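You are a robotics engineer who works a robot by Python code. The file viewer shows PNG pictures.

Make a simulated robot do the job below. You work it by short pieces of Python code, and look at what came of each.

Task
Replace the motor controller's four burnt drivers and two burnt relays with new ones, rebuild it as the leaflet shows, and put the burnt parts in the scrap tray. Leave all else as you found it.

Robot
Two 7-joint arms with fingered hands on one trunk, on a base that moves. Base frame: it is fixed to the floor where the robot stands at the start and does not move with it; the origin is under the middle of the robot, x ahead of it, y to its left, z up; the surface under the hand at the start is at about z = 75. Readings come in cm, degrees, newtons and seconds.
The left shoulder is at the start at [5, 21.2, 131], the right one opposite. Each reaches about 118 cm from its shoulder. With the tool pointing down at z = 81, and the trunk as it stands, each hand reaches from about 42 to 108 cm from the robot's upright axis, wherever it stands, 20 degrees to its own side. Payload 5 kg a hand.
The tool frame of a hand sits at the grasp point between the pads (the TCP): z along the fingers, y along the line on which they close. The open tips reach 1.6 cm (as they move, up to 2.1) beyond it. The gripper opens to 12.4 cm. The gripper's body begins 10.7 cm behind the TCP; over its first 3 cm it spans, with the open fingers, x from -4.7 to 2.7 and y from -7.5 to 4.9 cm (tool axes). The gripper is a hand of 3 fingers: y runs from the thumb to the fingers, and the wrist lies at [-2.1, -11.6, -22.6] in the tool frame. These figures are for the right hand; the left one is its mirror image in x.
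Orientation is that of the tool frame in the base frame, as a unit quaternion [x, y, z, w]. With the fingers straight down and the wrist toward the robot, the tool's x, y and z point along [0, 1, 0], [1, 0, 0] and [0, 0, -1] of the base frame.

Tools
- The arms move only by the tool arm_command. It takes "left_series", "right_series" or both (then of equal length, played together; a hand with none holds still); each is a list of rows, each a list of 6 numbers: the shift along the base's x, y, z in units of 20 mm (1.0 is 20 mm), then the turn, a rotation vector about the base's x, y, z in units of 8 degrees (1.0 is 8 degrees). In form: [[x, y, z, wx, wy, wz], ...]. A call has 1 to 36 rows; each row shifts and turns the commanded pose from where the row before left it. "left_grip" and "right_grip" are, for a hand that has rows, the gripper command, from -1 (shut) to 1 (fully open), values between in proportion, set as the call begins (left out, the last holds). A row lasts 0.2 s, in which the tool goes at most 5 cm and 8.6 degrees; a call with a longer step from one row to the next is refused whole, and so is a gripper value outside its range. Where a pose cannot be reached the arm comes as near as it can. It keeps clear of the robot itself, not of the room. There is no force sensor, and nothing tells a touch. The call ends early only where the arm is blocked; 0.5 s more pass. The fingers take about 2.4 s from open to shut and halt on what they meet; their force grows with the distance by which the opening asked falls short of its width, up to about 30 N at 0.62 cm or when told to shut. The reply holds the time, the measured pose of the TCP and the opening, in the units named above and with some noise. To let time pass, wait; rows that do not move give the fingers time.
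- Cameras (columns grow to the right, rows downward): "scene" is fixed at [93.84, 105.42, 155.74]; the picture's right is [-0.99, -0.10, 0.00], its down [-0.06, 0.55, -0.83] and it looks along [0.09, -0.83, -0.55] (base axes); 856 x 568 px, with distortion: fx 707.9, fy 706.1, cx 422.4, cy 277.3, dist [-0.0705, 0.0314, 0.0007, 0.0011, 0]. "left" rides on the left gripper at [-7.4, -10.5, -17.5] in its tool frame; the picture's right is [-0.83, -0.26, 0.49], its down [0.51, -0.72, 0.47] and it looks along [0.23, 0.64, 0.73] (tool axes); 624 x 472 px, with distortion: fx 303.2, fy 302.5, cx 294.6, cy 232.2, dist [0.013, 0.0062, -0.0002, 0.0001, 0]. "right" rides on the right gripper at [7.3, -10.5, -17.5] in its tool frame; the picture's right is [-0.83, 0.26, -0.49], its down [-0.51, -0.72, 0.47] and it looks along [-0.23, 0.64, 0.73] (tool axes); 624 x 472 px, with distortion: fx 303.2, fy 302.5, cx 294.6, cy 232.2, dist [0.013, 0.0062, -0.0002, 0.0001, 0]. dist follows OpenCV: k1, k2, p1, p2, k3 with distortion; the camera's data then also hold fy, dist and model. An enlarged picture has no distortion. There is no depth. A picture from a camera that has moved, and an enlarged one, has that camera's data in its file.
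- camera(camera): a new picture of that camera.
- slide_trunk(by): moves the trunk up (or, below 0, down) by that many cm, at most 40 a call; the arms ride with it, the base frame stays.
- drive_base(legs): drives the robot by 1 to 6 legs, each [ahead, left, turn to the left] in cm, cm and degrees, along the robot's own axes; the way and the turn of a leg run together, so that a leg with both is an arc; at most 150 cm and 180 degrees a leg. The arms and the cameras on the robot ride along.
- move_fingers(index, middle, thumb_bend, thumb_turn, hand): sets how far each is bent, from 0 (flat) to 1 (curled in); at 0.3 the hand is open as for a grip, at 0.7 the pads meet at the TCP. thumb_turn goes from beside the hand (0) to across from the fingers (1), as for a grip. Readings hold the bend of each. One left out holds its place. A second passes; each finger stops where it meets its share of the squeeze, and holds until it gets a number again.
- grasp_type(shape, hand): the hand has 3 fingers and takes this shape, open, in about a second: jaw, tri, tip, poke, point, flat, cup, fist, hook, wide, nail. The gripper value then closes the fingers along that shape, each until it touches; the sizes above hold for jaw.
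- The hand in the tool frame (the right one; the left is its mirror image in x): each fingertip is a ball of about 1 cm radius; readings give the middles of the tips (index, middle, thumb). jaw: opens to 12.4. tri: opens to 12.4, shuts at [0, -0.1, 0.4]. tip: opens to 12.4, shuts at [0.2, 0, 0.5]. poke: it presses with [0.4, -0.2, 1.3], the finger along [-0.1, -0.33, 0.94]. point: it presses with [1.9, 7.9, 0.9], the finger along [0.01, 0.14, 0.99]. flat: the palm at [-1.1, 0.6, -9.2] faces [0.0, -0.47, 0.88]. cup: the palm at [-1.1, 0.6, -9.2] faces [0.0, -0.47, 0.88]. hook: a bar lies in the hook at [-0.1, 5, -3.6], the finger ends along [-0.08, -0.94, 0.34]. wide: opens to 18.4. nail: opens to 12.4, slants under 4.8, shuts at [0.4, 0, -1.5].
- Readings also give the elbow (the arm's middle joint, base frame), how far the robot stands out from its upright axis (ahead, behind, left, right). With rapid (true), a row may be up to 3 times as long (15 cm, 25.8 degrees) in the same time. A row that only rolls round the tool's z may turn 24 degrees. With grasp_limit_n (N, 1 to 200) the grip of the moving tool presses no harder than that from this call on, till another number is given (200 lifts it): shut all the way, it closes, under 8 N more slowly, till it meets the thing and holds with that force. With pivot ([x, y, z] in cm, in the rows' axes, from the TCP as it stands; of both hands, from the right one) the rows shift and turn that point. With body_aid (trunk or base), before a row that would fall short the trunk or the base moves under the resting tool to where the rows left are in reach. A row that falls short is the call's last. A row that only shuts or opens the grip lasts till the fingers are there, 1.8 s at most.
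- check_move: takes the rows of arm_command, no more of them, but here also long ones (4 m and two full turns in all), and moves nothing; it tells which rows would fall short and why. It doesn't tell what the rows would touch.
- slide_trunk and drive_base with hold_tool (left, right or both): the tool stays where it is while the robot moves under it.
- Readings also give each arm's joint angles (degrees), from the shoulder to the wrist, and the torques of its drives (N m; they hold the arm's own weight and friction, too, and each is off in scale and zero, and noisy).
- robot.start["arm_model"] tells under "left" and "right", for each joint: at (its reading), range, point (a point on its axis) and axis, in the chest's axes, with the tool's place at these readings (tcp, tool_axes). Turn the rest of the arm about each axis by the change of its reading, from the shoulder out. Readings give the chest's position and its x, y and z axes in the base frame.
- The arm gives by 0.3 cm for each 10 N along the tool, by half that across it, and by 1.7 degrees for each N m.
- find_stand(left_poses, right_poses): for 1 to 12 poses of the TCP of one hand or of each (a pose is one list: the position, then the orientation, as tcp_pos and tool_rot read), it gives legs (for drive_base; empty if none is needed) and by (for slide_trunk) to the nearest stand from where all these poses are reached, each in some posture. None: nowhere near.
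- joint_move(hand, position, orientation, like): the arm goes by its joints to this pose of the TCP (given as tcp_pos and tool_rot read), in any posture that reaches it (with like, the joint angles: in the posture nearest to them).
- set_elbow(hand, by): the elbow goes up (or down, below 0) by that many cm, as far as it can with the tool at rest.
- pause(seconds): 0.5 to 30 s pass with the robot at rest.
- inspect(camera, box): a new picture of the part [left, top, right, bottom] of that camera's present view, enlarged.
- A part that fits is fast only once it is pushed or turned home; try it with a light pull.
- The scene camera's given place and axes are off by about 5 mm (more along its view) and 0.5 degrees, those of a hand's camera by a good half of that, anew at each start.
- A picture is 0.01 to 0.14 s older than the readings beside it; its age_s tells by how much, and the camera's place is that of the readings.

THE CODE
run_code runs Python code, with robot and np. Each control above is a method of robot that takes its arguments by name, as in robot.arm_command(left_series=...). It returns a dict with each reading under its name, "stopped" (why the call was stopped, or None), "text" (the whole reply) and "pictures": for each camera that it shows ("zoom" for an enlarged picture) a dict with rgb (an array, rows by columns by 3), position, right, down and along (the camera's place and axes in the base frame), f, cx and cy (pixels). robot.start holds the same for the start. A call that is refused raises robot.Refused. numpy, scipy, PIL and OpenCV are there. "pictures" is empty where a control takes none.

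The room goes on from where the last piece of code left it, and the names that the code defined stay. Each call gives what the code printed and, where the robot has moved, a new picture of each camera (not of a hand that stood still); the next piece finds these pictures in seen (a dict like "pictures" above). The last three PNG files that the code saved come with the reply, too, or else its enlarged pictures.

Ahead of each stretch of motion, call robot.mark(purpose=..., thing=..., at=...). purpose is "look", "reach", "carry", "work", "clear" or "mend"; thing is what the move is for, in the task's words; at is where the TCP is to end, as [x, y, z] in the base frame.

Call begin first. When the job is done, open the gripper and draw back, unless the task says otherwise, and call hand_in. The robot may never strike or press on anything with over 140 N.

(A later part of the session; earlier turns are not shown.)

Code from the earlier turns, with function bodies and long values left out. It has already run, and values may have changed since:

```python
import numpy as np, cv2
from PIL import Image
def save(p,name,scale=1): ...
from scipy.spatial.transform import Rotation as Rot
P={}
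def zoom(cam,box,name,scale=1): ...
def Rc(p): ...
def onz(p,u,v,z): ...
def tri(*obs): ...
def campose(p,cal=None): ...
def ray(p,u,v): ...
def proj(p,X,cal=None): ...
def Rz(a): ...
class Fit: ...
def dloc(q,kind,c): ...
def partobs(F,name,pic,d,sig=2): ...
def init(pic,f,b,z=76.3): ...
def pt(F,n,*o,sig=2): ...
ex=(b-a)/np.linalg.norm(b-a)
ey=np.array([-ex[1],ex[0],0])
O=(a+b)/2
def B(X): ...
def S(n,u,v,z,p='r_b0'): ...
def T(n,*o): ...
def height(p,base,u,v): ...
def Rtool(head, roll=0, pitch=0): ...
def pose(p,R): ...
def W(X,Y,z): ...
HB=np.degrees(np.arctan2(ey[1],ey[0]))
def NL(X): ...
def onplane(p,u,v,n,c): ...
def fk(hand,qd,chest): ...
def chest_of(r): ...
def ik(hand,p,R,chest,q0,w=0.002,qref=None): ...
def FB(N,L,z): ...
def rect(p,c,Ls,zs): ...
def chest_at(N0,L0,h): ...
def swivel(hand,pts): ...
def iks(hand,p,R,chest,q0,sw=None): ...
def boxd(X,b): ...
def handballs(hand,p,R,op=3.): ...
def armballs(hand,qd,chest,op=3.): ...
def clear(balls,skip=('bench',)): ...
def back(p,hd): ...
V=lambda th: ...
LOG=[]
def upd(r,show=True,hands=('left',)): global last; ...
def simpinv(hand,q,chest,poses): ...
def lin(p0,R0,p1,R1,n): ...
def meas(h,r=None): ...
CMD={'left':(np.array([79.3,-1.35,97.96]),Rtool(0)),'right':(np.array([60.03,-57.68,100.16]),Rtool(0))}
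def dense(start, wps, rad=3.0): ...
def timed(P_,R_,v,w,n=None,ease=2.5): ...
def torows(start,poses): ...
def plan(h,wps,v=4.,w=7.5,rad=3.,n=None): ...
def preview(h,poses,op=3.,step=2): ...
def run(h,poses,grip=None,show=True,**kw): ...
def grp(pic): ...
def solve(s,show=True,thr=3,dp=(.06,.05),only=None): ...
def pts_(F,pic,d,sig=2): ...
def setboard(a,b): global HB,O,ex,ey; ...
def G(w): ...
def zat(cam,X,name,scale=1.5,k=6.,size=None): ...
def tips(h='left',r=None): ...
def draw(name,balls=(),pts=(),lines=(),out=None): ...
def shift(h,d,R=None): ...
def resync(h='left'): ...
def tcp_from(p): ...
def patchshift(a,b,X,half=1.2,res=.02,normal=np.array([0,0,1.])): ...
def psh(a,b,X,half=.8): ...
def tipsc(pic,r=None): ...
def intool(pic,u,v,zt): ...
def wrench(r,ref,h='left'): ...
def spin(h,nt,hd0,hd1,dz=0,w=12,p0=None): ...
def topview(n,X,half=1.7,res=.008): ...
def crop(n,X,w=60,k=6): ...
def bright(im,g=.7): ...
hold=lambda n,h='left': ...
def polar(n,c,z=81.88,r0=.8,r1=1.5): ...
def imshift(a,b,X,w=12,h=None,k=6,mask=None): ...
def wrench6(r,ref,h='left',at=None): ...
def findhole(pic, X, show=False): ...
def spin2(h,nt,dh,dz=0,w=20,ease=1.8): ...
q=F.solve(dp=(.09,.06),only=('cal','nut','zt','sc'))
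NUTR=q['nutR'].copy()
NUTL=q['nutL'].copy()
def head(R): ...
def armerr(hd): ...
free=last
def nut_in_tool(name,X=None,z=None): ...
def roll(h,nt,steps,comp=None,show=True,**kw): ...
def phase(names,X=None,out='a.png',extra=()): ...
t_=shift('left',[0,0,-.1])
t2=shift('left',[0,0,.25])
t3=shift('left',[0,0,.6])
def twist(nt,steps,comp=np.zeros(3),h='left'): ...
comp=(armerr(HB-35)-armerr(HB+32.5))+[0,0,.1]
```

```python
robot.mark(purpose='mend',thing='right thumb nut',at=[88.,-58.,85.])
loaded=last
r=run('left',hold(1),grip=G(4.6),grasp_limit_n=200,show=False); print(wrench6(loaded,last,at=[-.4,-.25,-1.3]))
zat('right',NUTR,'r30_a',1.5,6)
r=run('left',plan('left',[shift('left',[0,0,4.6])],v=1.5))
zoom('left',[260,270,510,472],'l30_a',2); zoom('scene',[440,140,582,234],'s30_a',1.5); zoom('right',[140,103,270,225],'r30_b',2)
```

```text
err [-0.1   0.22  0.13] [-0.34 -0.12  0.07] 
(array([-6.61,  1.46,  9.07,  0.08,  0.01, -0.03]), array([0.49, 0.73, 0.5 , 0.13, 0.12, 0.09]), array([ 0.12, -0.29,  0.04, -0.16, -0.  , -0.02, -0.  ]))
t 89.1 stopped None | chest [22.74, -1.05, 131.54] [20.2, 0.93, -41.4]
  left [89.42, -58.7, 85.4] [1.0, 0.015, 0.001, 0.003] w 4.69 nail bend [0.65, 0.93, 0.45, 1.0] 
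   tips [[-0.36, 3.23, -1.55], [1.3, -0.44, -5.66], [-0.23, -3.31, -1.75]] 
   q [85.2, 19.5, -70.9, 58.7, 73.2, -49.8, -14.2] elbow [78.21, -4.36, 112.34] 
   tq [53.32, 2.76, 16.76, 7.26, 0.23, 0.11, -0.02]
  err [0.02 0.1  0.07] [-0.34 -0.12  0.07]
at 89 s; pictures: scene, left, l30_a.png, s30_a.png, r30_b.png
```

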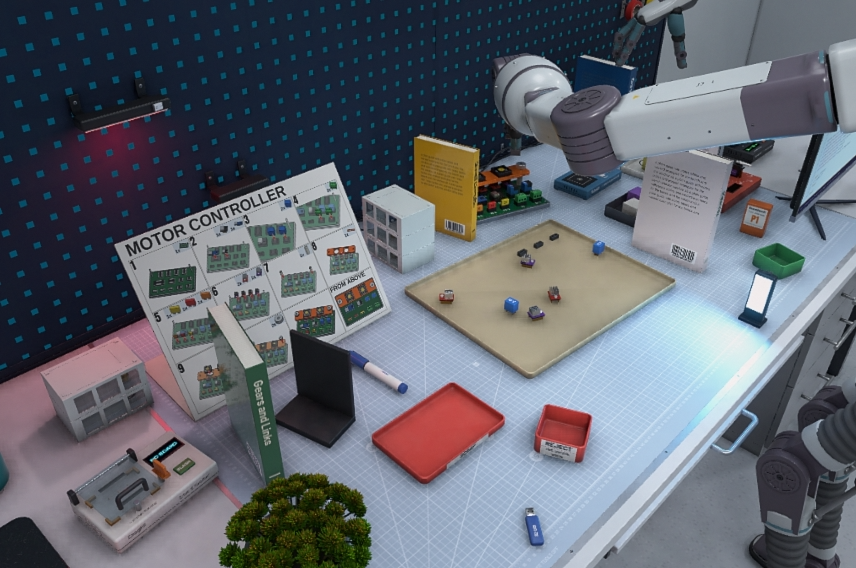

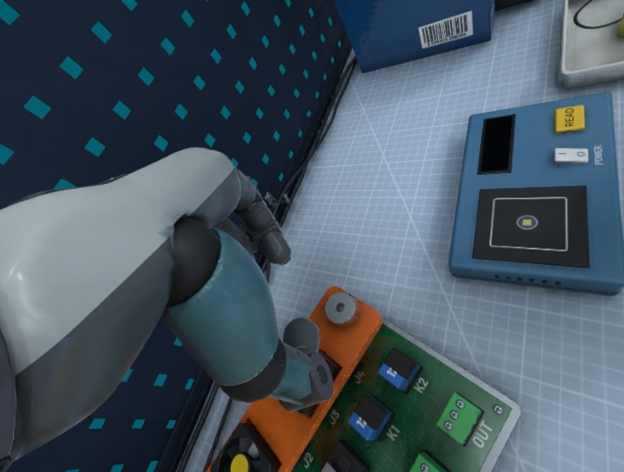

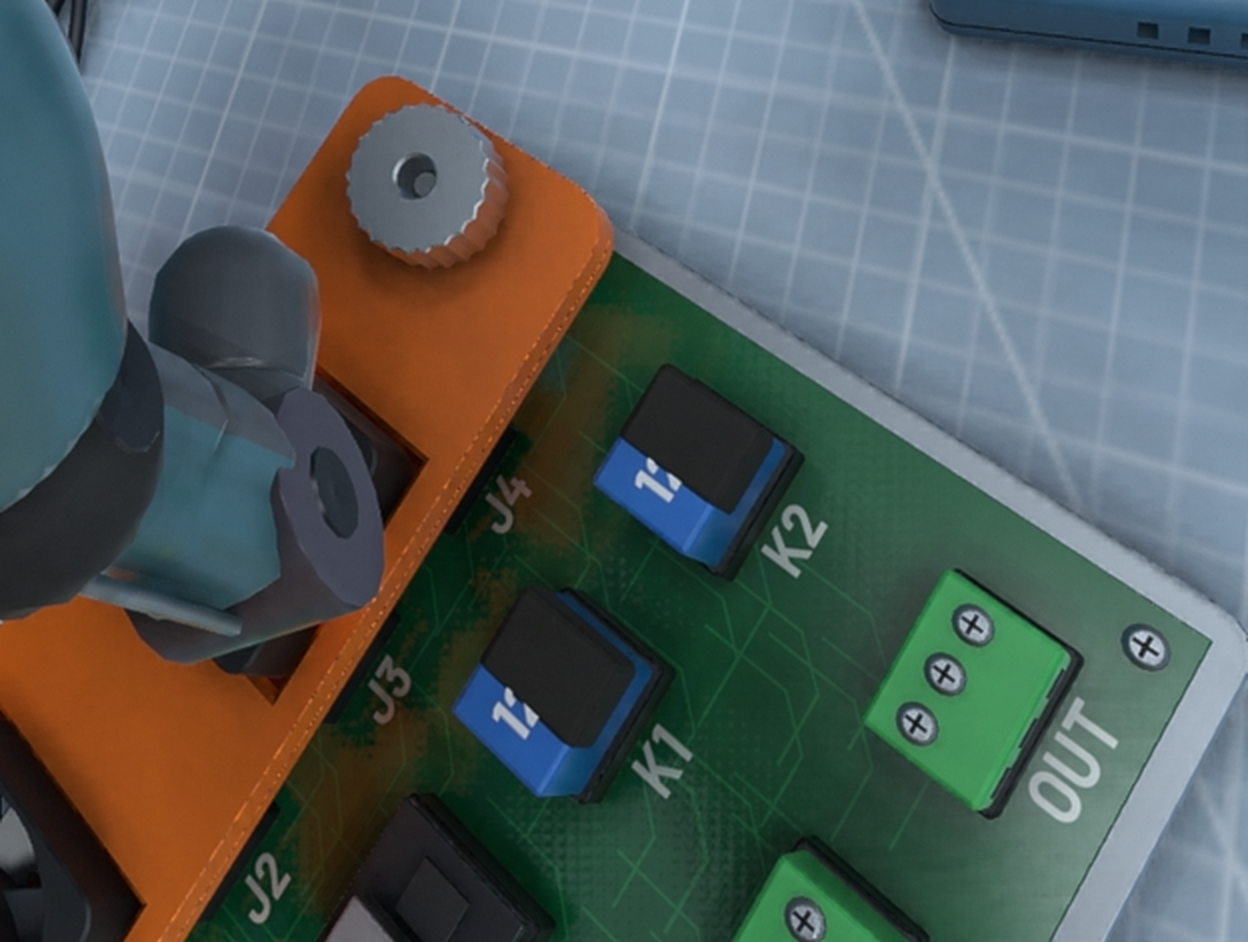

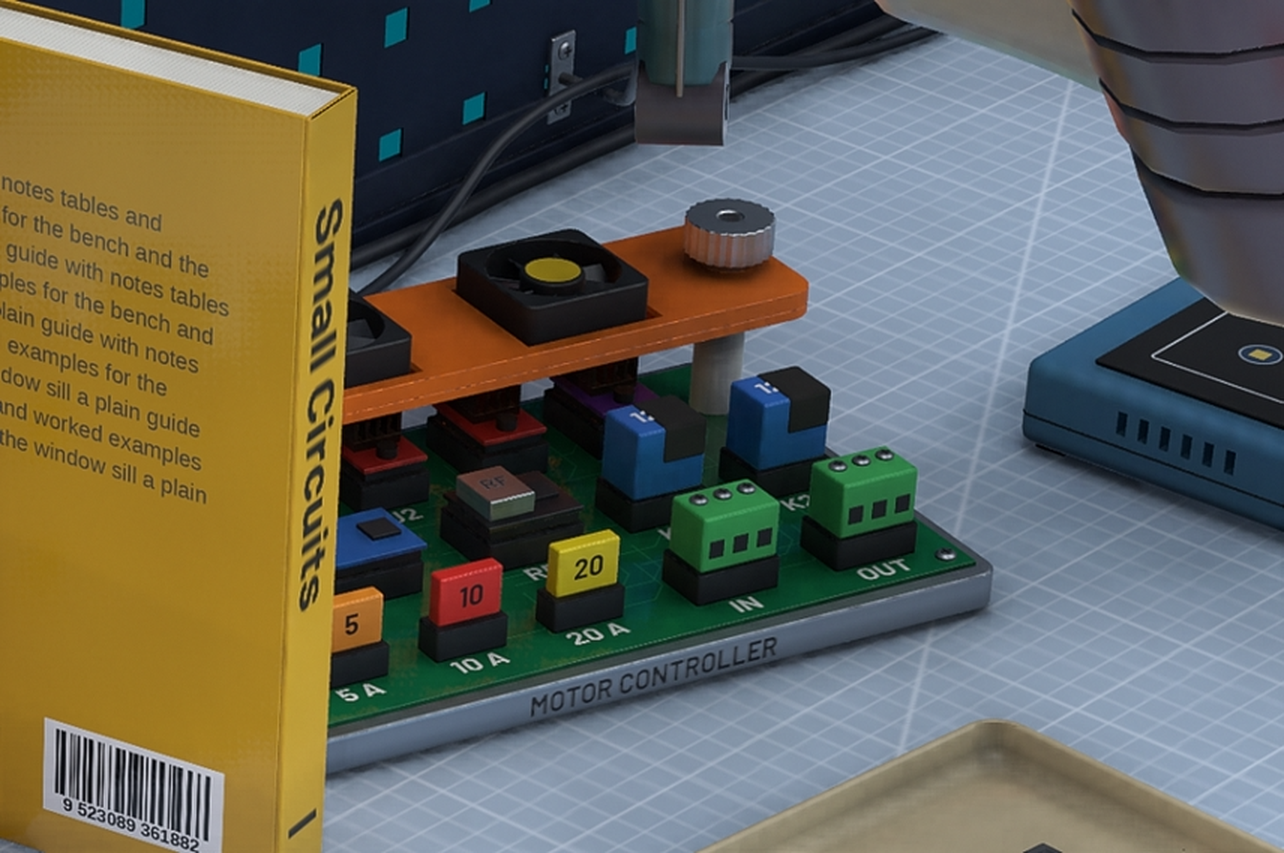

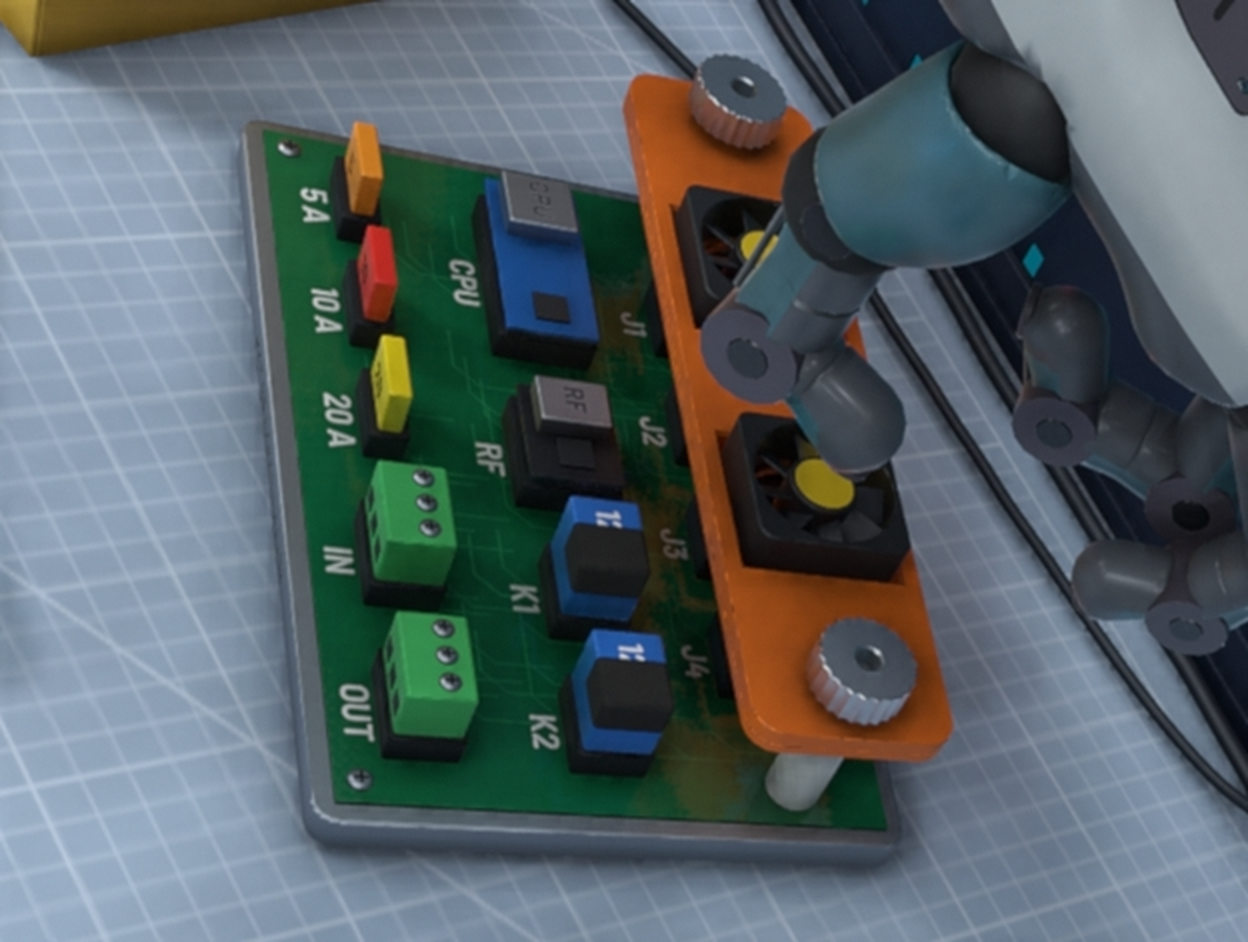

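```python
BL={n:B(q[n]) for n in ('nutR','nutL','fanR','fanL','scFL','scFR','scIN','scOUT','RF','CPU','five')}; O0,HB0=O.copy(),HB
def setpose(x,y,hb):
    global O,ex,ey,HB,NUTR,NUTL
    O=np.array([x,y,0.]); HB=hb; ey=Rz(hb)[:,0]; ex=np.array([ey[1],-ey[0],0]); NUTR=W(*BL['nutR']); NUTL=W(*BL['nutL'])
def bpt(b,l): return np.array([b[0],b[1],0])+Rz(b[2]-90)@np.array(l)
def fitboard(obs,show=True):
    f=Fit(); f.add('b',[O[0],O[1],HB])
    for pic,d in obs.items():
        for n,uv in d.items(): f.ob(pic,lambda q,n=n:bpt(q['b'],BL[n]),uv,2)
    r=f.solve(show=show,dp=(.1,.06)); setpose(*r['b']); return r
_=fitboard({'s30_a':dict(nutR=(729,215),fanR=(551,271),RF=(495,484),scIN=(722,493),scOUT=(860,459),scFR=(945,554),five=(351,624)),
 'l30_a':dict(nutR=(415,175),scOUT=(944,674),scFR=(1145,647)),
 'r30_b':dict(nutR=(869,658),nutL=(743,85),fanR=(824,484),RF=(573,399),CPU=(541,200),scIN=(426,502),scOUT=(446,654),scFR=(359,779),scFL=(289,148))})
print(NUTR,NUTL,O-O0,HB-HB0)
def polar_w(n,c):
    return polar(n,c)
im=bright(np.vstack([polar('l30_a',findhole('l30_a',NUTR))])).copy()
for a in range(0,360,15): cv2.line(im,(a*4,0),(a*4,im.shape[0]),(0,255,0),1)
Image.fromarray(im).save('a.png')
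```

```text
b [ 89.764 -44.145 -57.031] +- [0.023 0.04  0.1  ]
dpleft_8182_-4829_10292 [ 0.065  0.036 -0.015  0.007 -0.007  0.01 ] +- [0.042 0.048 0.059 0.059 0.058 0.058]
dpright_4860_-5690_12442 [ 0.006 -0.04   0.044 -0.014  0.002 -0.001] +- [0.063 0.058 0.083 0.051 0.051 0.056]
rms 0.46493043471206796
[ 87.583 -58.067  81.903] [103.369 -47.848  81.904] [-0.397  0.223  0.   ] -3.676541163702865
at 89 s; pictures: a.png
```

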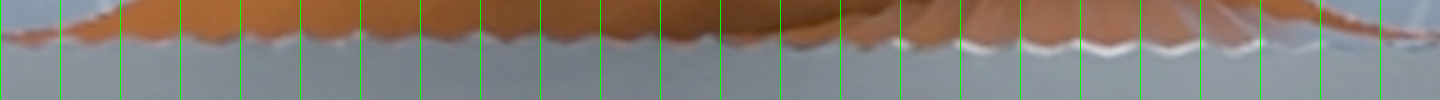

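```python
print(list(P.keys()))
r=robot.camera(camera='scene'); Image.fromarray(r['pictures']['scene']['rgb']).resize((1284,852),Image.LANCZOS).save('a.png')
r=robot.camera(camera='left'); Image.fromarray(r['pictures']['left']['rgb']).resize((1248,944),Image.LANCZOS).save('b.png')
r=robot.camera(camera='right'); Image.fromarray(r['pictures']['right']['rgb']).resize((1248,944),Image.LANCZOS).save('c.png')
```

```text
['scene0', 'right0', 'left0', 'r_b0', 's_b0', 'l_b0', 's_ov', 'r_ov', 'r_ov2', 's_f', 'r_th', 'r_fi', 'l_p1', 's_p1', 'l_p2', 's_edge', 's_rt', 'l_p3', 's_p3', 'r_p3', 's_mon', 'l_edge', 'l1_a', 'l1_b', 'r1_a', 'l1_c', 'l1_d', 'r1_b', 'r1_c', 'l2_a', 'r2_a', 's2_a', 'left2', 'l3_a', 's3_a', 'r3_a', 'l4_a', 's4_a', 'r4_a', 'r4_b', 's4_b', 'l5_a', 's5_a', 'r5_a', 'l6_a', 's6_a', 'r6_a', 'l7_a', 's7_a', 'r7_a', 'l8_a', 's8_a', 'leaf10', 'l9_a', 's9_a', 's10_a', 'l10_a', 's11_a', 'l12_a', 's12_a', 'r12_a', 'l13_a', 's13_a', 'r13_a', 'r14_a', 'l15_a', 's15_a', 'r15_a', 'l16_a', 's16_a', 'r16_a', 'l17_a', 's17_a', 'r17_a', 'l18_a', 's18_a', 'l19_a', 'r19_a', 'l20_a', 's20_a', 'r20_a', 'l21_a', 'l22_a', 'r22_a', 'l23_a', 'r23_a', 'l24_a', 's24_a', 'l25_a', 's25_a', 'left25', 'l26_a', 's26_a', 'r26_a', 'l27_a', 'l28_a', 's28_a', 'l29_a', 's29_a', 'r29_a', 'r30_a', 'l30_a', 's30_a', 'r30_b']
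at 89 s; pictures: a.png, b.png, c.png
```

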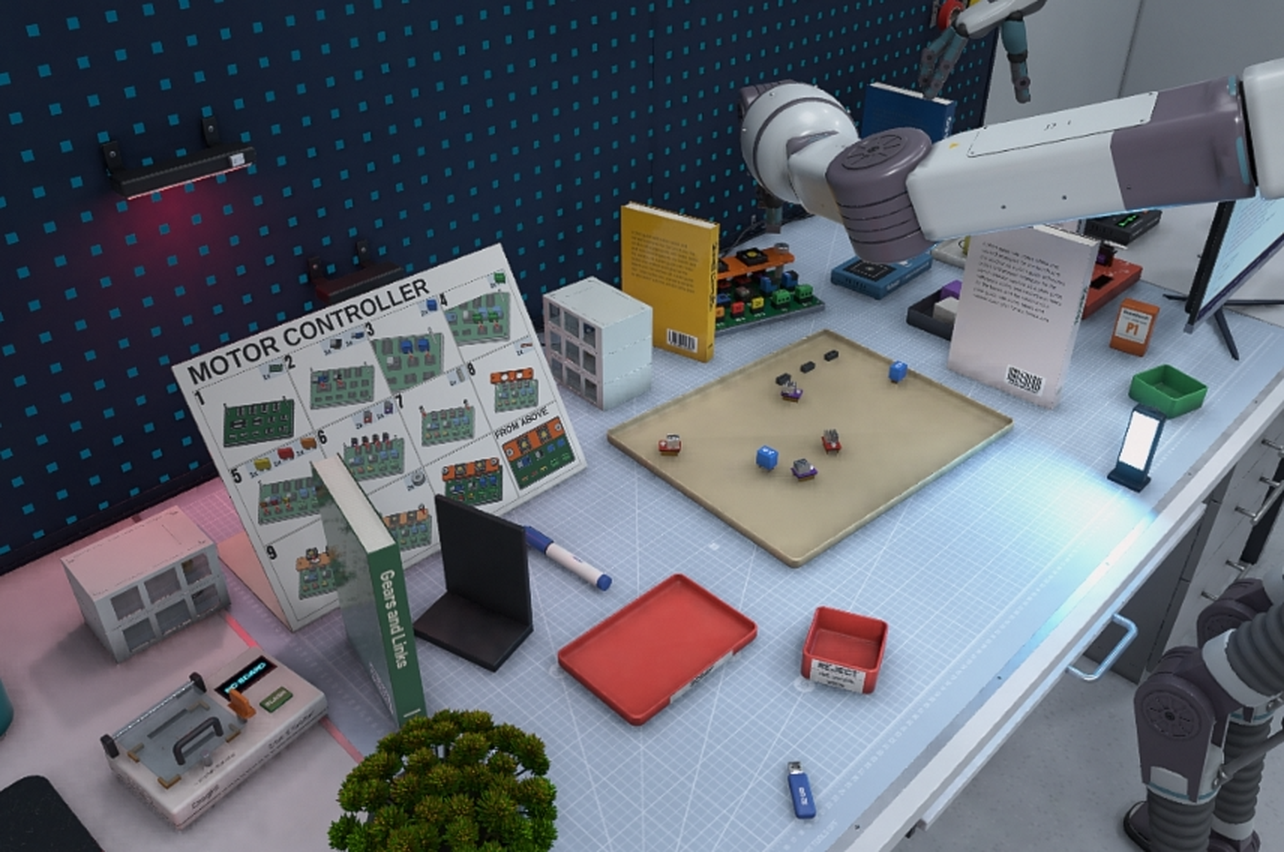

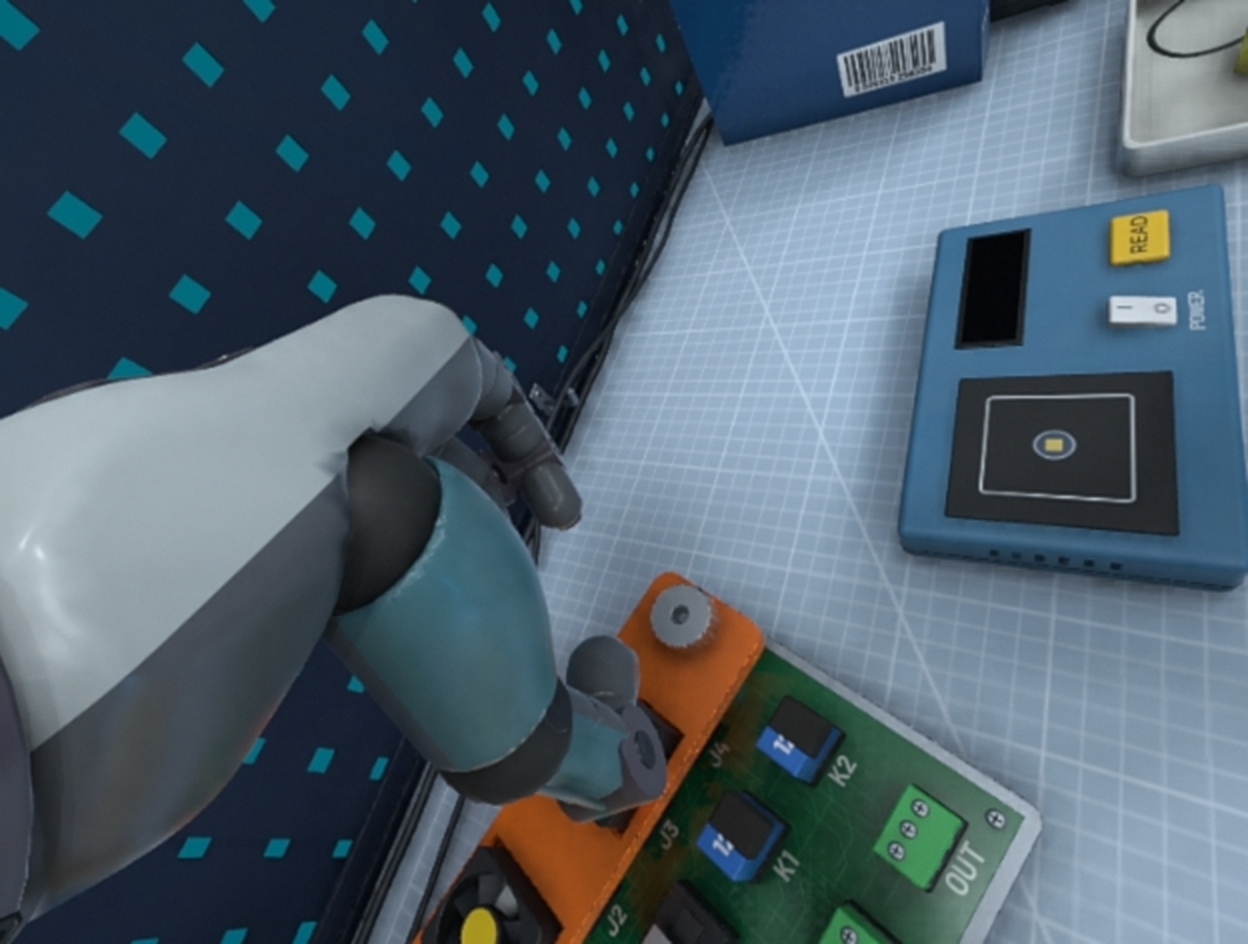

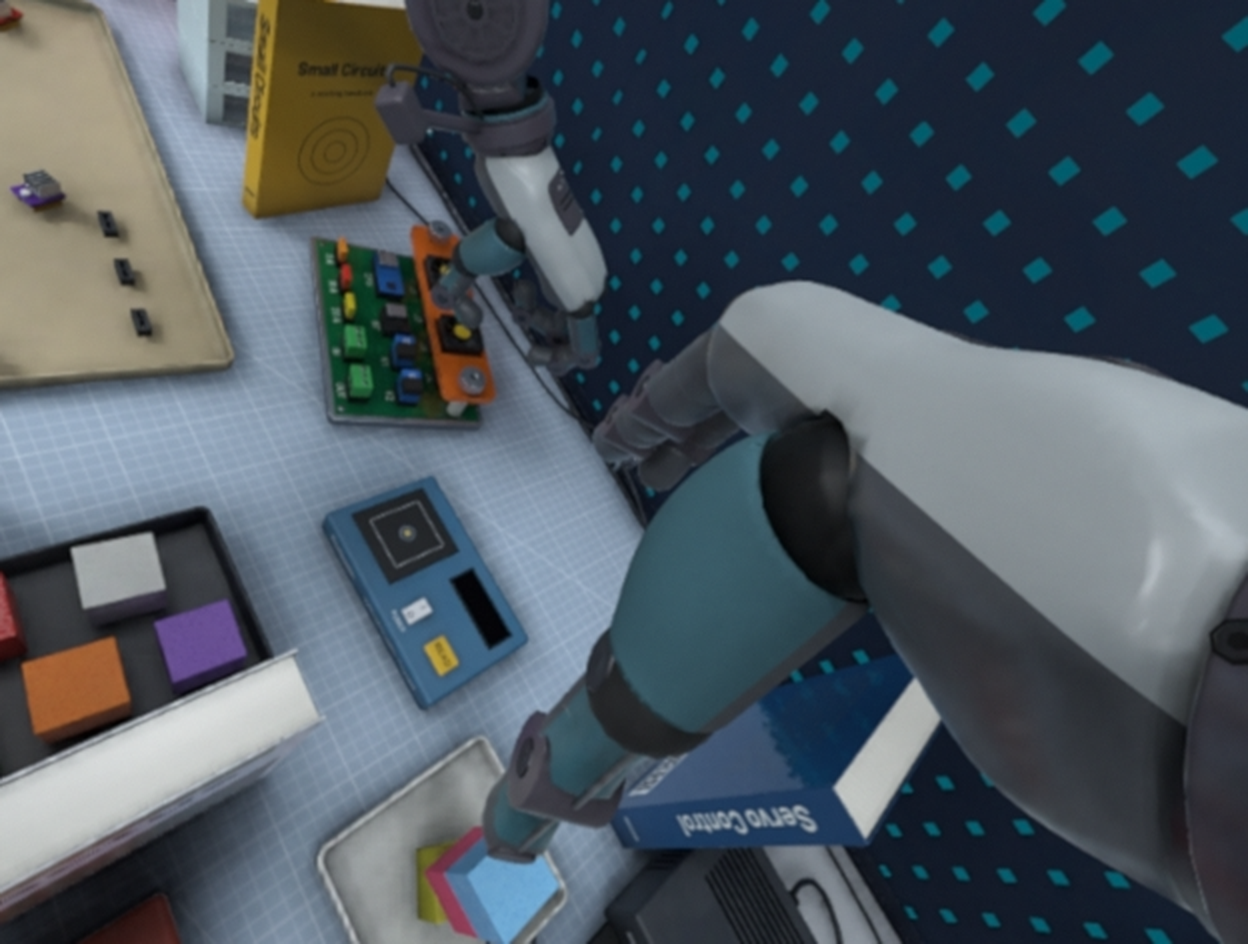

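```python
for i,l in enumerate(LOG):
    p,R=meas('left',l); hd=np.degrees(np.arctan2(R[1,1],R[0,1]))
    print(i,l['t'],np.round(p,2),'hd %.1f'%hd,'w',l['left_grip_width'],l['left_shape'],'tq7',l['left_joint torques'][4:], l['stopped'])
for n in P:
    if n.startswith('l') and n[1].isdigit():
        try:
            p,R=tcp_from(n); print(n,np.round(p,2),'hd %.1f'%np.degrees(np.arctan2(R[1,1],R[0,1])))
        except Exception as e: print(n,e)
Image.fromarray(P['leaf10']['rgb']).resize((1284,852),Image.LANCZOS).save('a.png')
zat('left',NUTR,'l31_a',2,6)
```

```text
0 2.9 [79.44 -1.34 97.98] hd 0.0 w 12.34 jaw tq7 [-1.17, 0.26, 0.0] None
1 5.7 [ 85.71   6.18 102.85] hd -28.3 w 12.34 jaw tq7 [-0.42, 0.32, 0.06] None
2 8.4 [ 88.69 -50.73 102.79] hd -69.6 w 12.34 jaw tq7 [-0.27, 0.22, 0.01] None
3 9.3 [ 88.74 -50.75 102.88] hd -69.6 w 12.22 tri tq7 [-0.34, 0.27, 0.01] None
4 11.6 [ 89.08 -58.6   86.47] hd -100.0 w 3.81 tri tq7 [0.46, -0.01, 0.04] None
5 13.0 [ 88.97 -58.42  82.38] hd -100.0 w 3.69 tri tq7 [0.38, -0.3, -0.02] None
6 25.2 [ 88.99 -58.36  82.53] hd -100.0 w 2.78 tri tq7 [0.65, -0.04, -0.03] None
7 26.8 [ 88.95 -58.26  82.63] hd -100.0 w 1.9 tri tq7 [0.78, 0.8, 0.07] None
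8 29.2 [ 88.71 -58.15  82.55] hd -20.0 w 1.77 tri tq7 [-1.24, 1.76, 0.35] None
9 30.7 [ 88.74 -58.13  83.39] hd -20.0 w 1.51 tri tq7 [-0.96, 0.22, 0.0] None
10 33.1 [ 89.05 -58.45  82.39] hd -20.0 w 3.09 tri tq7 [-1.1, -0.11, -0.02] None
11 34.6 [ 88.97 -58.21  82.5 ] hd -19.9 w 0.17 tri tq7 [-0.36, -0.38, -0.06] None
12 35.7 [ 88.7  -58.5   82.88] hd -19.9 w 0.02 tri tq7 [-1.82, -0.41, -0.33] None
13 39.1 [ 88.94 -58.32  85.09] hd -53.3 w 4.67 tri tq7 [-0.5, 0.29, -0.01] None
14 40.0 [ 88.92 -58.34  85.06] hd -53.2 w 12.24 nail tq7 [-0.53, 0.17, -0.02] None
15 42.3 [ 88.92 -58.34  85.05] hd -53.2 w 3.51 nail tq7 [-0.55, 0.17, 0.0] None
16 44.0 [ 89.3  -58.34  80.32] hd -53.2 w 3.16 nail tq7 [-0.21, -0.15, 0.02] None
17 45.3 [ 89.33 -58.33  80.37] hd -53.2 w 1.38 nail tq7 [-0.01, -0.25, -0.05] None
18 46.4 [ 89.4  -58.39  80.43] hd -53.2 w 0.97 nail tq7 [-0.65, 0.64, 0.0] None
19 47.2 [ 89.3  -58.41  80.59] hd -53.2 w 0.89 nail tq7 [-1.13, 1.07, 0.02] None
20 49.3 [ 89.49 -58.12  80.55] hd -30.9 w 0.98 nail tq7 [-0.1, 0.42, -0.03] None
21 50.6 [ 89.63 -57.97  80.77] hd -31.0 w 0.78 nail tq7 [-1.41, 1.85, 0.31] None
22 51.8 [ 89.48 -58.08  80.56] hd -31.1 w 0.88 nail tq7 [-0.57, 1.21, 0.29] None
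23 52.5 [ 89.56 -57.82  80.44] hd -30.8 w 0.85 nail tq7 [-0.74, 1.23, 0.26] None
24 53.9 [ 89.48 -57.48  80.52] hd -8.4 w 0.41 nail tq7 [-0.39, 3.11, 0.61] None
25 55.5 [ 89.21 -57.84  80.57] hd -8.5 w 3.87 nail tq7 [-1.23, -0.45, -0.03] None
26 58.9 [ 88.94 -58.33  85.19] hd -95.4 w 3.85 nail tq7 [0.42, -0.08, 0.01] None
27 60.6 [ 89.02 -58.38  85.07] hd -95.2 w 3.85 nail tq7 [0.35, -0.02, -0.02] None
28 61.5 [ 88.98 -58.41  85.05] hd -95.0 w 11.68 tri tq7 [0.27, 0.13, 0.01] None
29 66.0 [ 89.05 -58.43  82.58] hd -95.3 w 3.05 tri tq7 [0.22, 0.03, 0.05] None
30 67.7 [ 89.   -58.47  82.57] hd -95.3 w 1.09 tri tq7 [0.22, -0.55, -0.04] None
31 69.8 [ 89.21 -57.89  83.11] hd 17.2 w 0.39 tri tq7 [1.01, 2.98, 0.57] None
32 71.1 [ 89.01 -58.57  82.5 ] hd 17.3 w 3.18 tri tq7 [-0.73, -1.03, -0.05] None
33 74.9 [ 89.32 -58.66  84.8 ] hd -88.2 w 3.05 tri tq7 [0.2, 0.1, -0.01] None
34 75.8 [ 89.31 -58.64  84.81] hd -88.1 w 12.38 nail tq7 [0.17, 0.17, -0.05] None
35 80.7 [ 89.29 -58.74  80.3 ] hd -88.1 w 3.1 nail tq7 [0.02, 0.04, 0.04] None
36 82.8 [ 89.39 -58.61  80.5 ] hd -88.1 w 0.96 nail tq7 [0.31, 0.58, 0.03] None
37 84.2 [ 89.64 -57.62  80.62] hd -20.5 w 0.52 nail tq7 [-0.26, 1.85, 0.3] None
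38 85.5 [ 89.76 -58.56  80.52] hd -88.2 w 0.15 nail tq7 [1.81, 0.16, 0.26] None
39 87.6 [ 89.3  -58.58  80.86] hd -88.3 w 4.71 nail tq7 [0.21, 0.15, -0.07] None
40 89.1 [ 89.42 -58.7   85.4 ] hd -88.3 w 4.69 nail tq7 [0.23, 0.11, -0.02] None
l1_a [ 85.62   6.25 102.93] hd -28.3
l1_b [ 85.62   6.25 102.93] hd -28.3
l1_c [ 85.62   6.25 102.93] hd -28.3
l1_d [ 85.62   6.25 102.93] hd -28.3
l2_a [ 88.71 -50.74 102.81] hd -69.6
l3_a [ 89.12 -58.51  86.43] hd -100.0
l4_a [ 89.05 -58.06  82.38] hd -100.0
l5_a [ 88.95 -58.18  82.55] hd -100.0
l6_a [ 89.01 -58.19  82.64] hd -100.0
l7_a [ 88.87 -58.19  82.51] hd -19.9
l8_a [ 88.79 -58.38  83.36] hd -20.0
l9_a [ 88.94 -58.45  82.36] hd -20.0
l10_a [ 88.91 -58.51  82.71] hd -20.0
l12_a [ 88.84 -58.25  85.16] hd -53.2
l13_a [ 89.28 -58.27  80.28] hd -53.2
l15_a [ 89.25 -58.35  80.34] hd -53.2
l16_a [ 89.37 -58.21  80.66] hd -53.1
l17_a [ 89.48 -58.05  80.56] hd -30.8
l18_a [ 89.53 -57.99  80.9 ] hd -30.9
l19_a [ 89.65 -57.89  80.51] hd -30.9
l20_a [ 89.59 -57.53  80.43] hd -8.5
l21_a [ 88.8  -58.18  85.16] hd -95.2
l22_a [ 88.99 -58.36  82.45] hd -95.2
l23_a [ 88.97 -58.39  82.45] hd -95.2
l24_a [ 89.32 -57.92  83.25] hd 17.2
l25_a [ 89.02 -58.56  82.5 ] hd 17.3
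l26_a [ 89.19 -58.7   80.37] hd -88.1
l27_a [ 89.27 -58.69  80.51] hd -88.1
l28_a [ 89.69 -57.55  80.75] hd -20.4
l29_a [ 89.68 -58.64  80.62] hd -88.1
l30_a [ 89.42 -58.63  85.53] hd -88.3
at 89 s; pictures: a.png, l31_a.png
```

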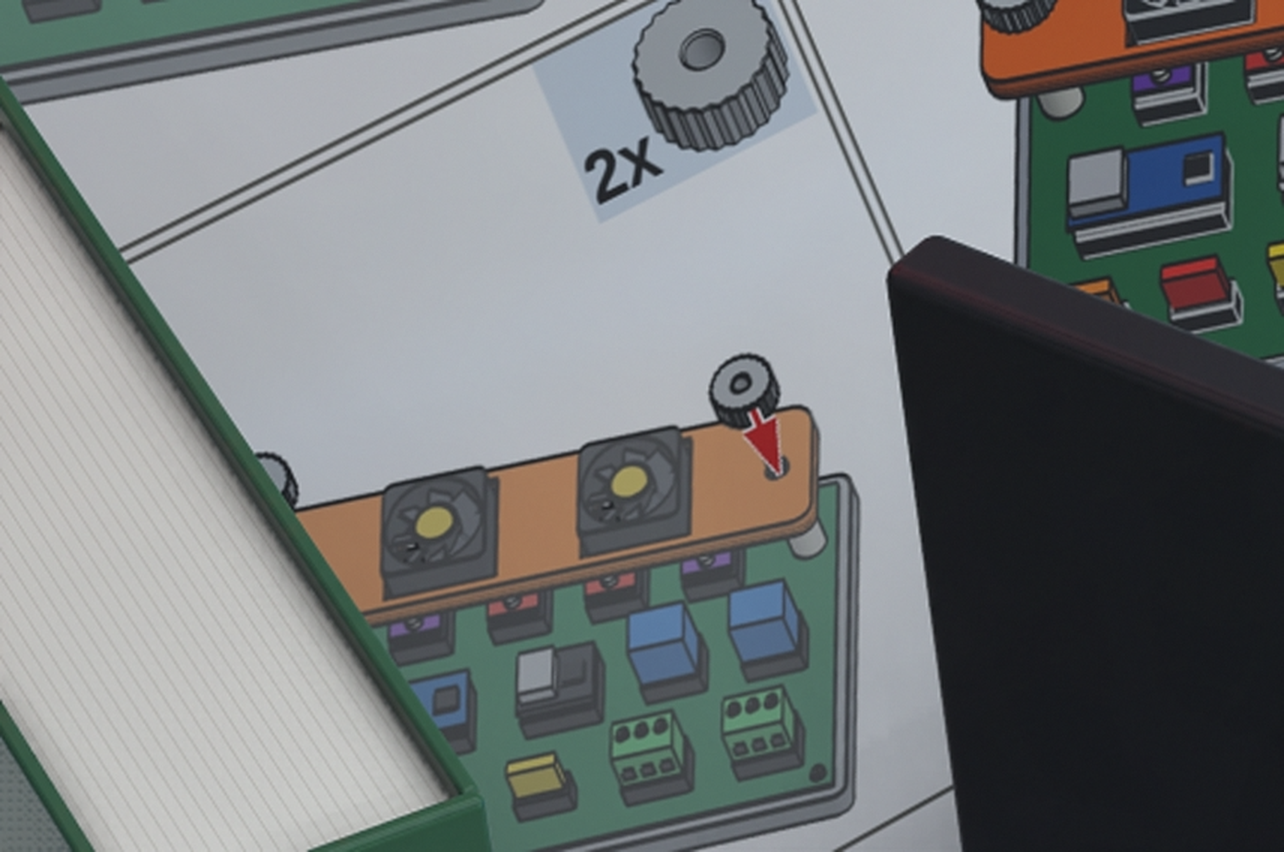

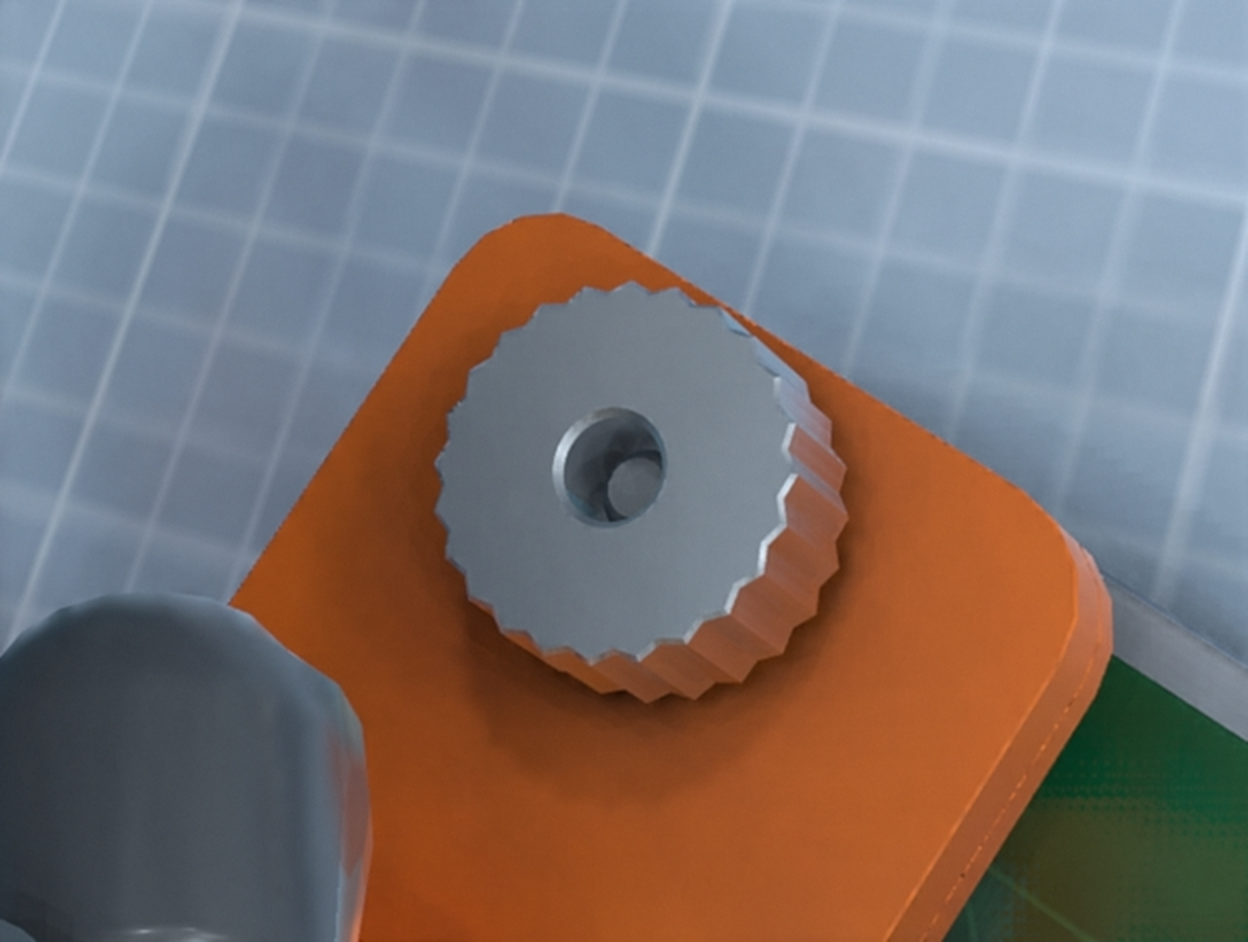

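```python
names=['l3_a','l4_a','l6_a','l7_a','l8_a','l9_a','l12_a','l21_a','l22_a','l25_a','l26_a','l30_a','l31_a']
print(NUTR,O,O0 if 'O0' in globals() else None)
ims=[]
for n in names:
    ims.append(cv2.resize(bright(topview(n,NUTR if n in('l29_a','l30_a','l31_a') else np.array([88.63,-58.15,81.9]))),(300,300)))
    cv2.putText(ims[-1],n,(5,20),0,.7,(255,255,0),2)
while len(ims)%5: ims.append(np.zeros_like(ims[0]))
Image.fromarray(np.vstack([np.hstack(ims[i:i+5]) for i in range(0,len(ims),5)])).save('a.png')
```

```text
[ 87.583 -58.067  81.903] [ 89.764 -44.145   0.   ] [ 90.16  -44.368   0.   ]
at 89 s; pictures: a.png
```

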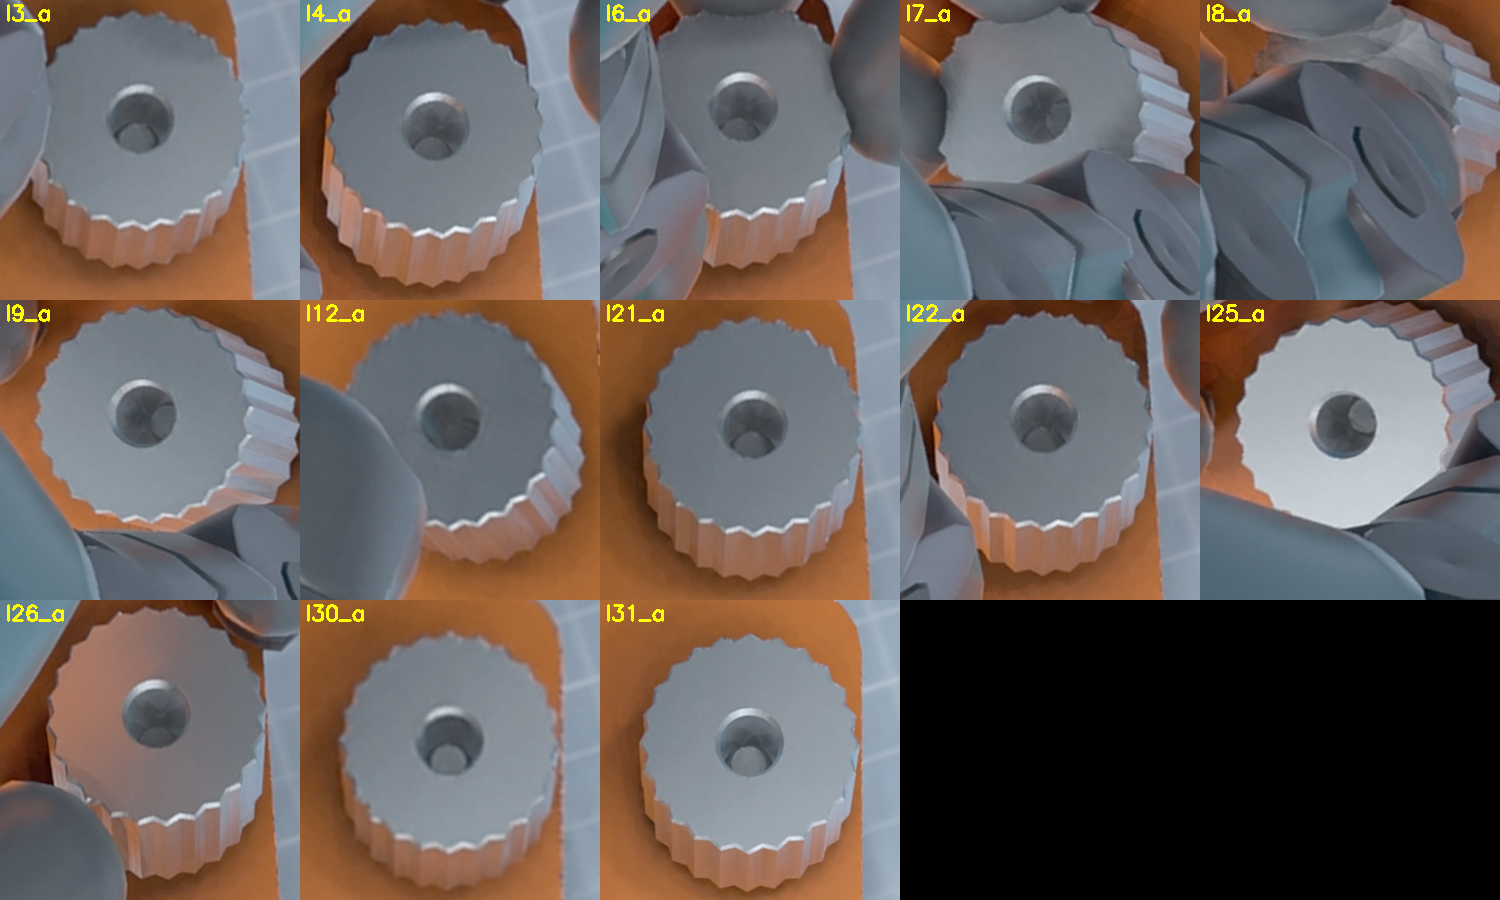

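```python
def boreview(n,X,half=.55,res=.0025):
    h=findhole(n,X); cam=np.array(P[n]['position'],float); d=cam-h; u=d*[1,1,0]; u/=np.linalg.norm(u); v=np.cross([0,0,1],u)
    g=np.arange(-half,half,res); XX,YY=np.meshgrid(g,g); pts=h+XX.reshape(-1,1)*v+YY.reshape(-1,1)*u
    p=dict(P[n],scale=1); uv=proj(p,pts).astype(np.float32)
    return cv2.remap(p['rgb'],uv[:,0].reshape(XX.shape),uv[:,1].reshape(XX.shape),cv2.INTER_CUBIC),np.hypot(d[0],d[1])/d[2]
ims=[]
for n in ['l3_a','l4_a','l6_a','l9_a','l21_a','l22_a','l25_a','l26_a','l31_a']:
    im,t=boreview(n,NUTR if n in('l29_a','l30_a','l31_a') else np.array([88.63,-58.15,81.9]))
    g=cv2.cvtColor(im,cv2.COLOR_RGB2GRAY).astype(float); lo,hi=np.percentile(g[120:320,120:320],[1,99.5]); g=np.clip((g-lo)/(hi-lo)*220+10,0,255).astype(np.uint8); im=np.dstack([g]*3)
    cv2.putText(im,'%s tan %.3f'%(n,t),(5,20),0,.7,(255,255,0),2)
    for y in range(0,440,20): cv2.line(im,(0,y),(12 if y%100 else 30,y),(0,255,0),1)
    ims.append(im)
Image.fromarray(np.vstack([np.hstack(ims[i:i+3]) for i in range(0,9,3)])).save('a.png')
```

```text
at 89 s; pictures: a.png
```

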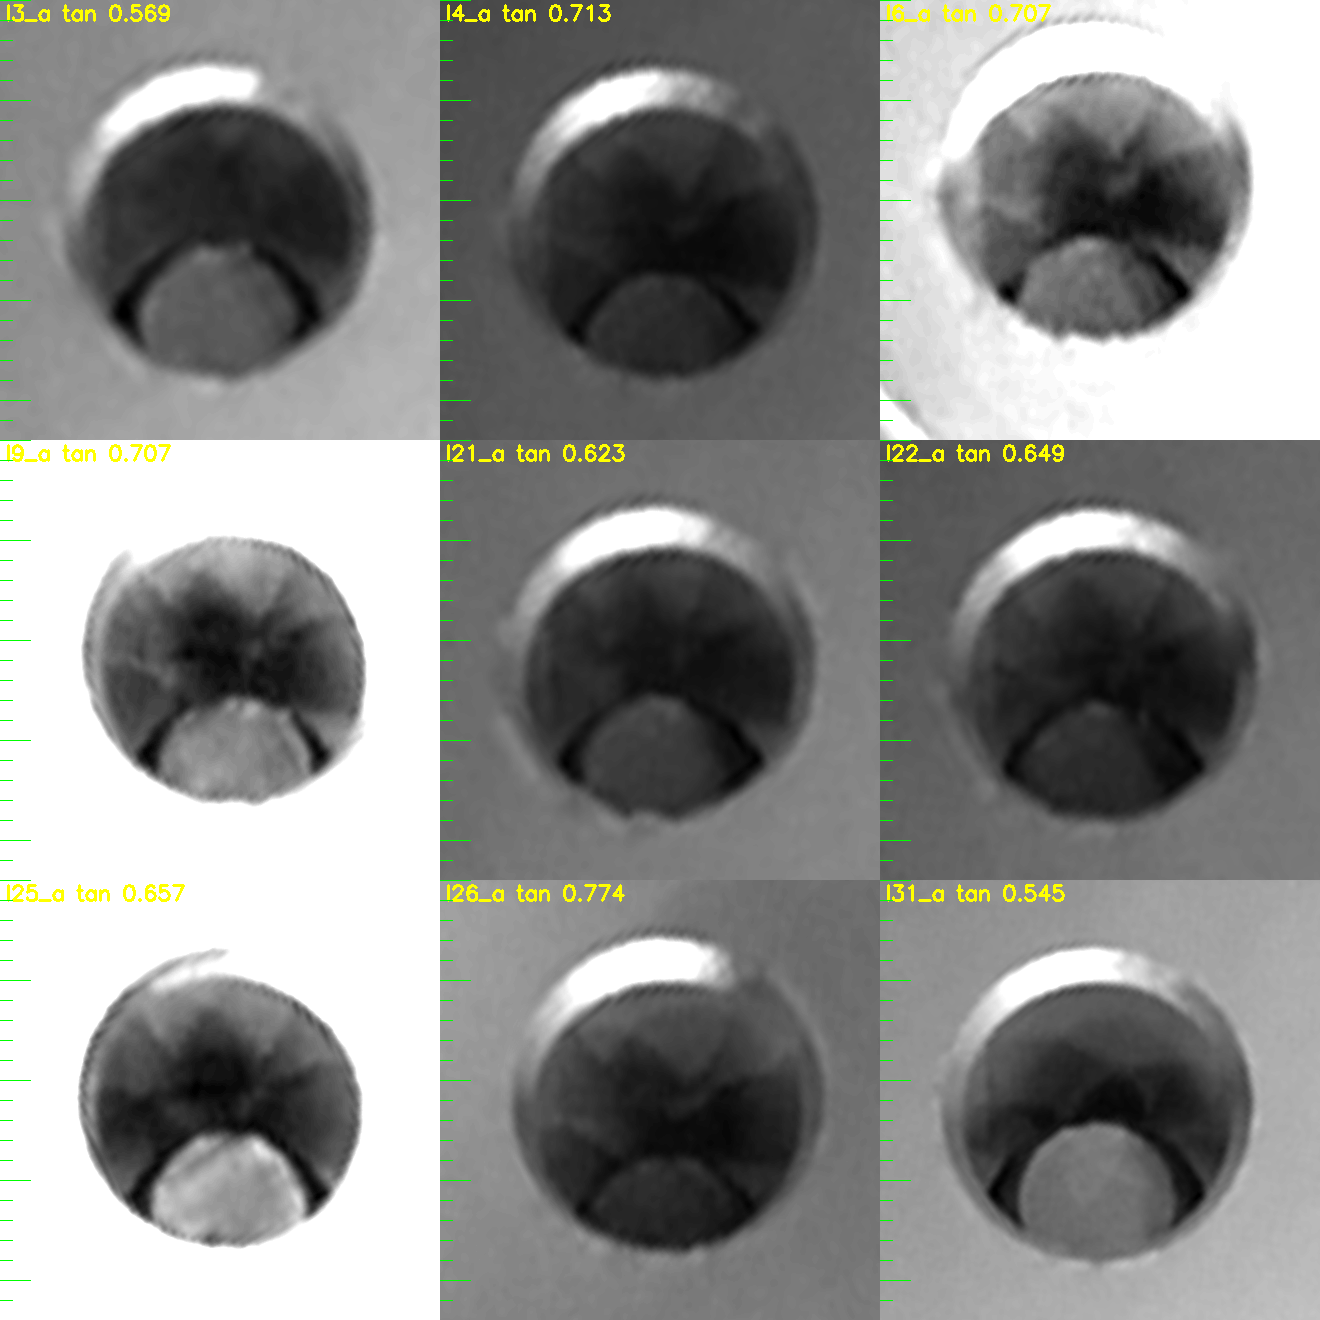

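```python
from scipy.ndimage import map_coordinates,gaussian_filter
def arcfit(g,R,c0,angs,sign,rng=14):
    best=None; gy,gx=np.gradient(g)
    for cy in np.arange(c0[1]-rng,c0[1]+rng,.5):
        for cx in np.arange(c0[0]-rng,c0[0]+rng,1.):
            xs=cx+R*np.cos(angs); ys=cy+R*np.sin(angs)
            s=map_coordinates(gx,[ys,xs],order=1)*np.cos(angs)+map_coordinates(gy,[ys,xs],order=1)*np.sin(angs)
            s=np.sum(np.sign(s*sign)*np.sqrt(np.abs(s))) if sign else np.sum(np.sqrt(np.abs(s)))
            if best is None or s>best[0]: best=(s,cx,cy)
    return np.array(best[1:])
res=[];ims=[]
for n in ['l3_a','l4_a','l6_a','l7_a','l9_a','l12_a','l13_a','l21_a','l22_a','l23_a','l25_a','l26_a','l30_a','l31_a']:
    im,t=boreview(n,NUTR if n in('l29_a','l30_a','l31_a') else np.array([88.63,-58.15,81.9]))
    g=gaussian_filter(np.log(cv2.cvtColor(im,cv2.COLOR_RGB2GRAY).astype(float)+5),2)
    a=arcfit(g,128,(222,228),np.radians(np.arange(-130,-50,2.)),1,34)
    b=arcfit(g,80,(a[0],a[1]-128+46+167*t+80),np.radians(np.arange(-150,-30,2.)),-1,12)
    print(n,round(t,3),a,b,'res',round(b[1]-a[1]-(167*t-2),1))
    gg=np.clip((g-np.percentile(g,1))/(np.percentile(g,90)-np.percentile(g,1))*255,0,255).astype(np.uint8); o=np.dstack([gg]*3)
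    cv2.circle(o,(int(a[0]),int(a[1])),128,(0,255,0),1); cv2.circle(o,(int(b[0]),int(b[1])),80,(255,0,0),1); cv2.putText(o,n,(5,20),0,.7,(255,255,0),2); ims.append(cv2.resize(o,(300,300),interpolation=cv2.INTER_AREA))
while len(ims)%5: ims.append(np.zeros_like(ims[0]))
Image.fromarray(np.vstack([np.hstack(ims[i:i+5]) for i in range(0,len(ims),5)])).save('a.png')
```

```text
l3_a 0.569 [221.  232.5] [218.    325.591] res 0.0
l4_a 0.713 [224.  235.5] [221.   354.13] res 1.5
l6_a 0.707 [217.  195.5] [211.    318.051] res 6.5
l7_a 0.704 [239. 212.] [234.    330.109] res 2.5
l9_a 0.707 [234.  220.5] [234.    337.057] res 0.5
l12_a 0.619 [213. 239.] [211.    339.923] res -0.5
l13_a 0.777 [219.  237.5] [208.    360.695] res -4.5
l21_a 0.623 [221. 235.] [216.    337.576] res 0.5
l22_a 0.649 [223.  236.5] [221.    342.861] res 0.0
l23_a 0.651 [222. 235.] [220.    341.176] res -0.5
l25_a 0.657 [230. 225.] [228.    331.787] res -1.0
l26_a 0.774 [227. 228.] [225.    356.803] res 1.5
l30_a 0.543 [220.  214.5] [215.    299.158] res -4.0
l31_a 0.545 [217. 230.] [216.    321.975] res 3.0
at 89 s; pictures: a.png
```

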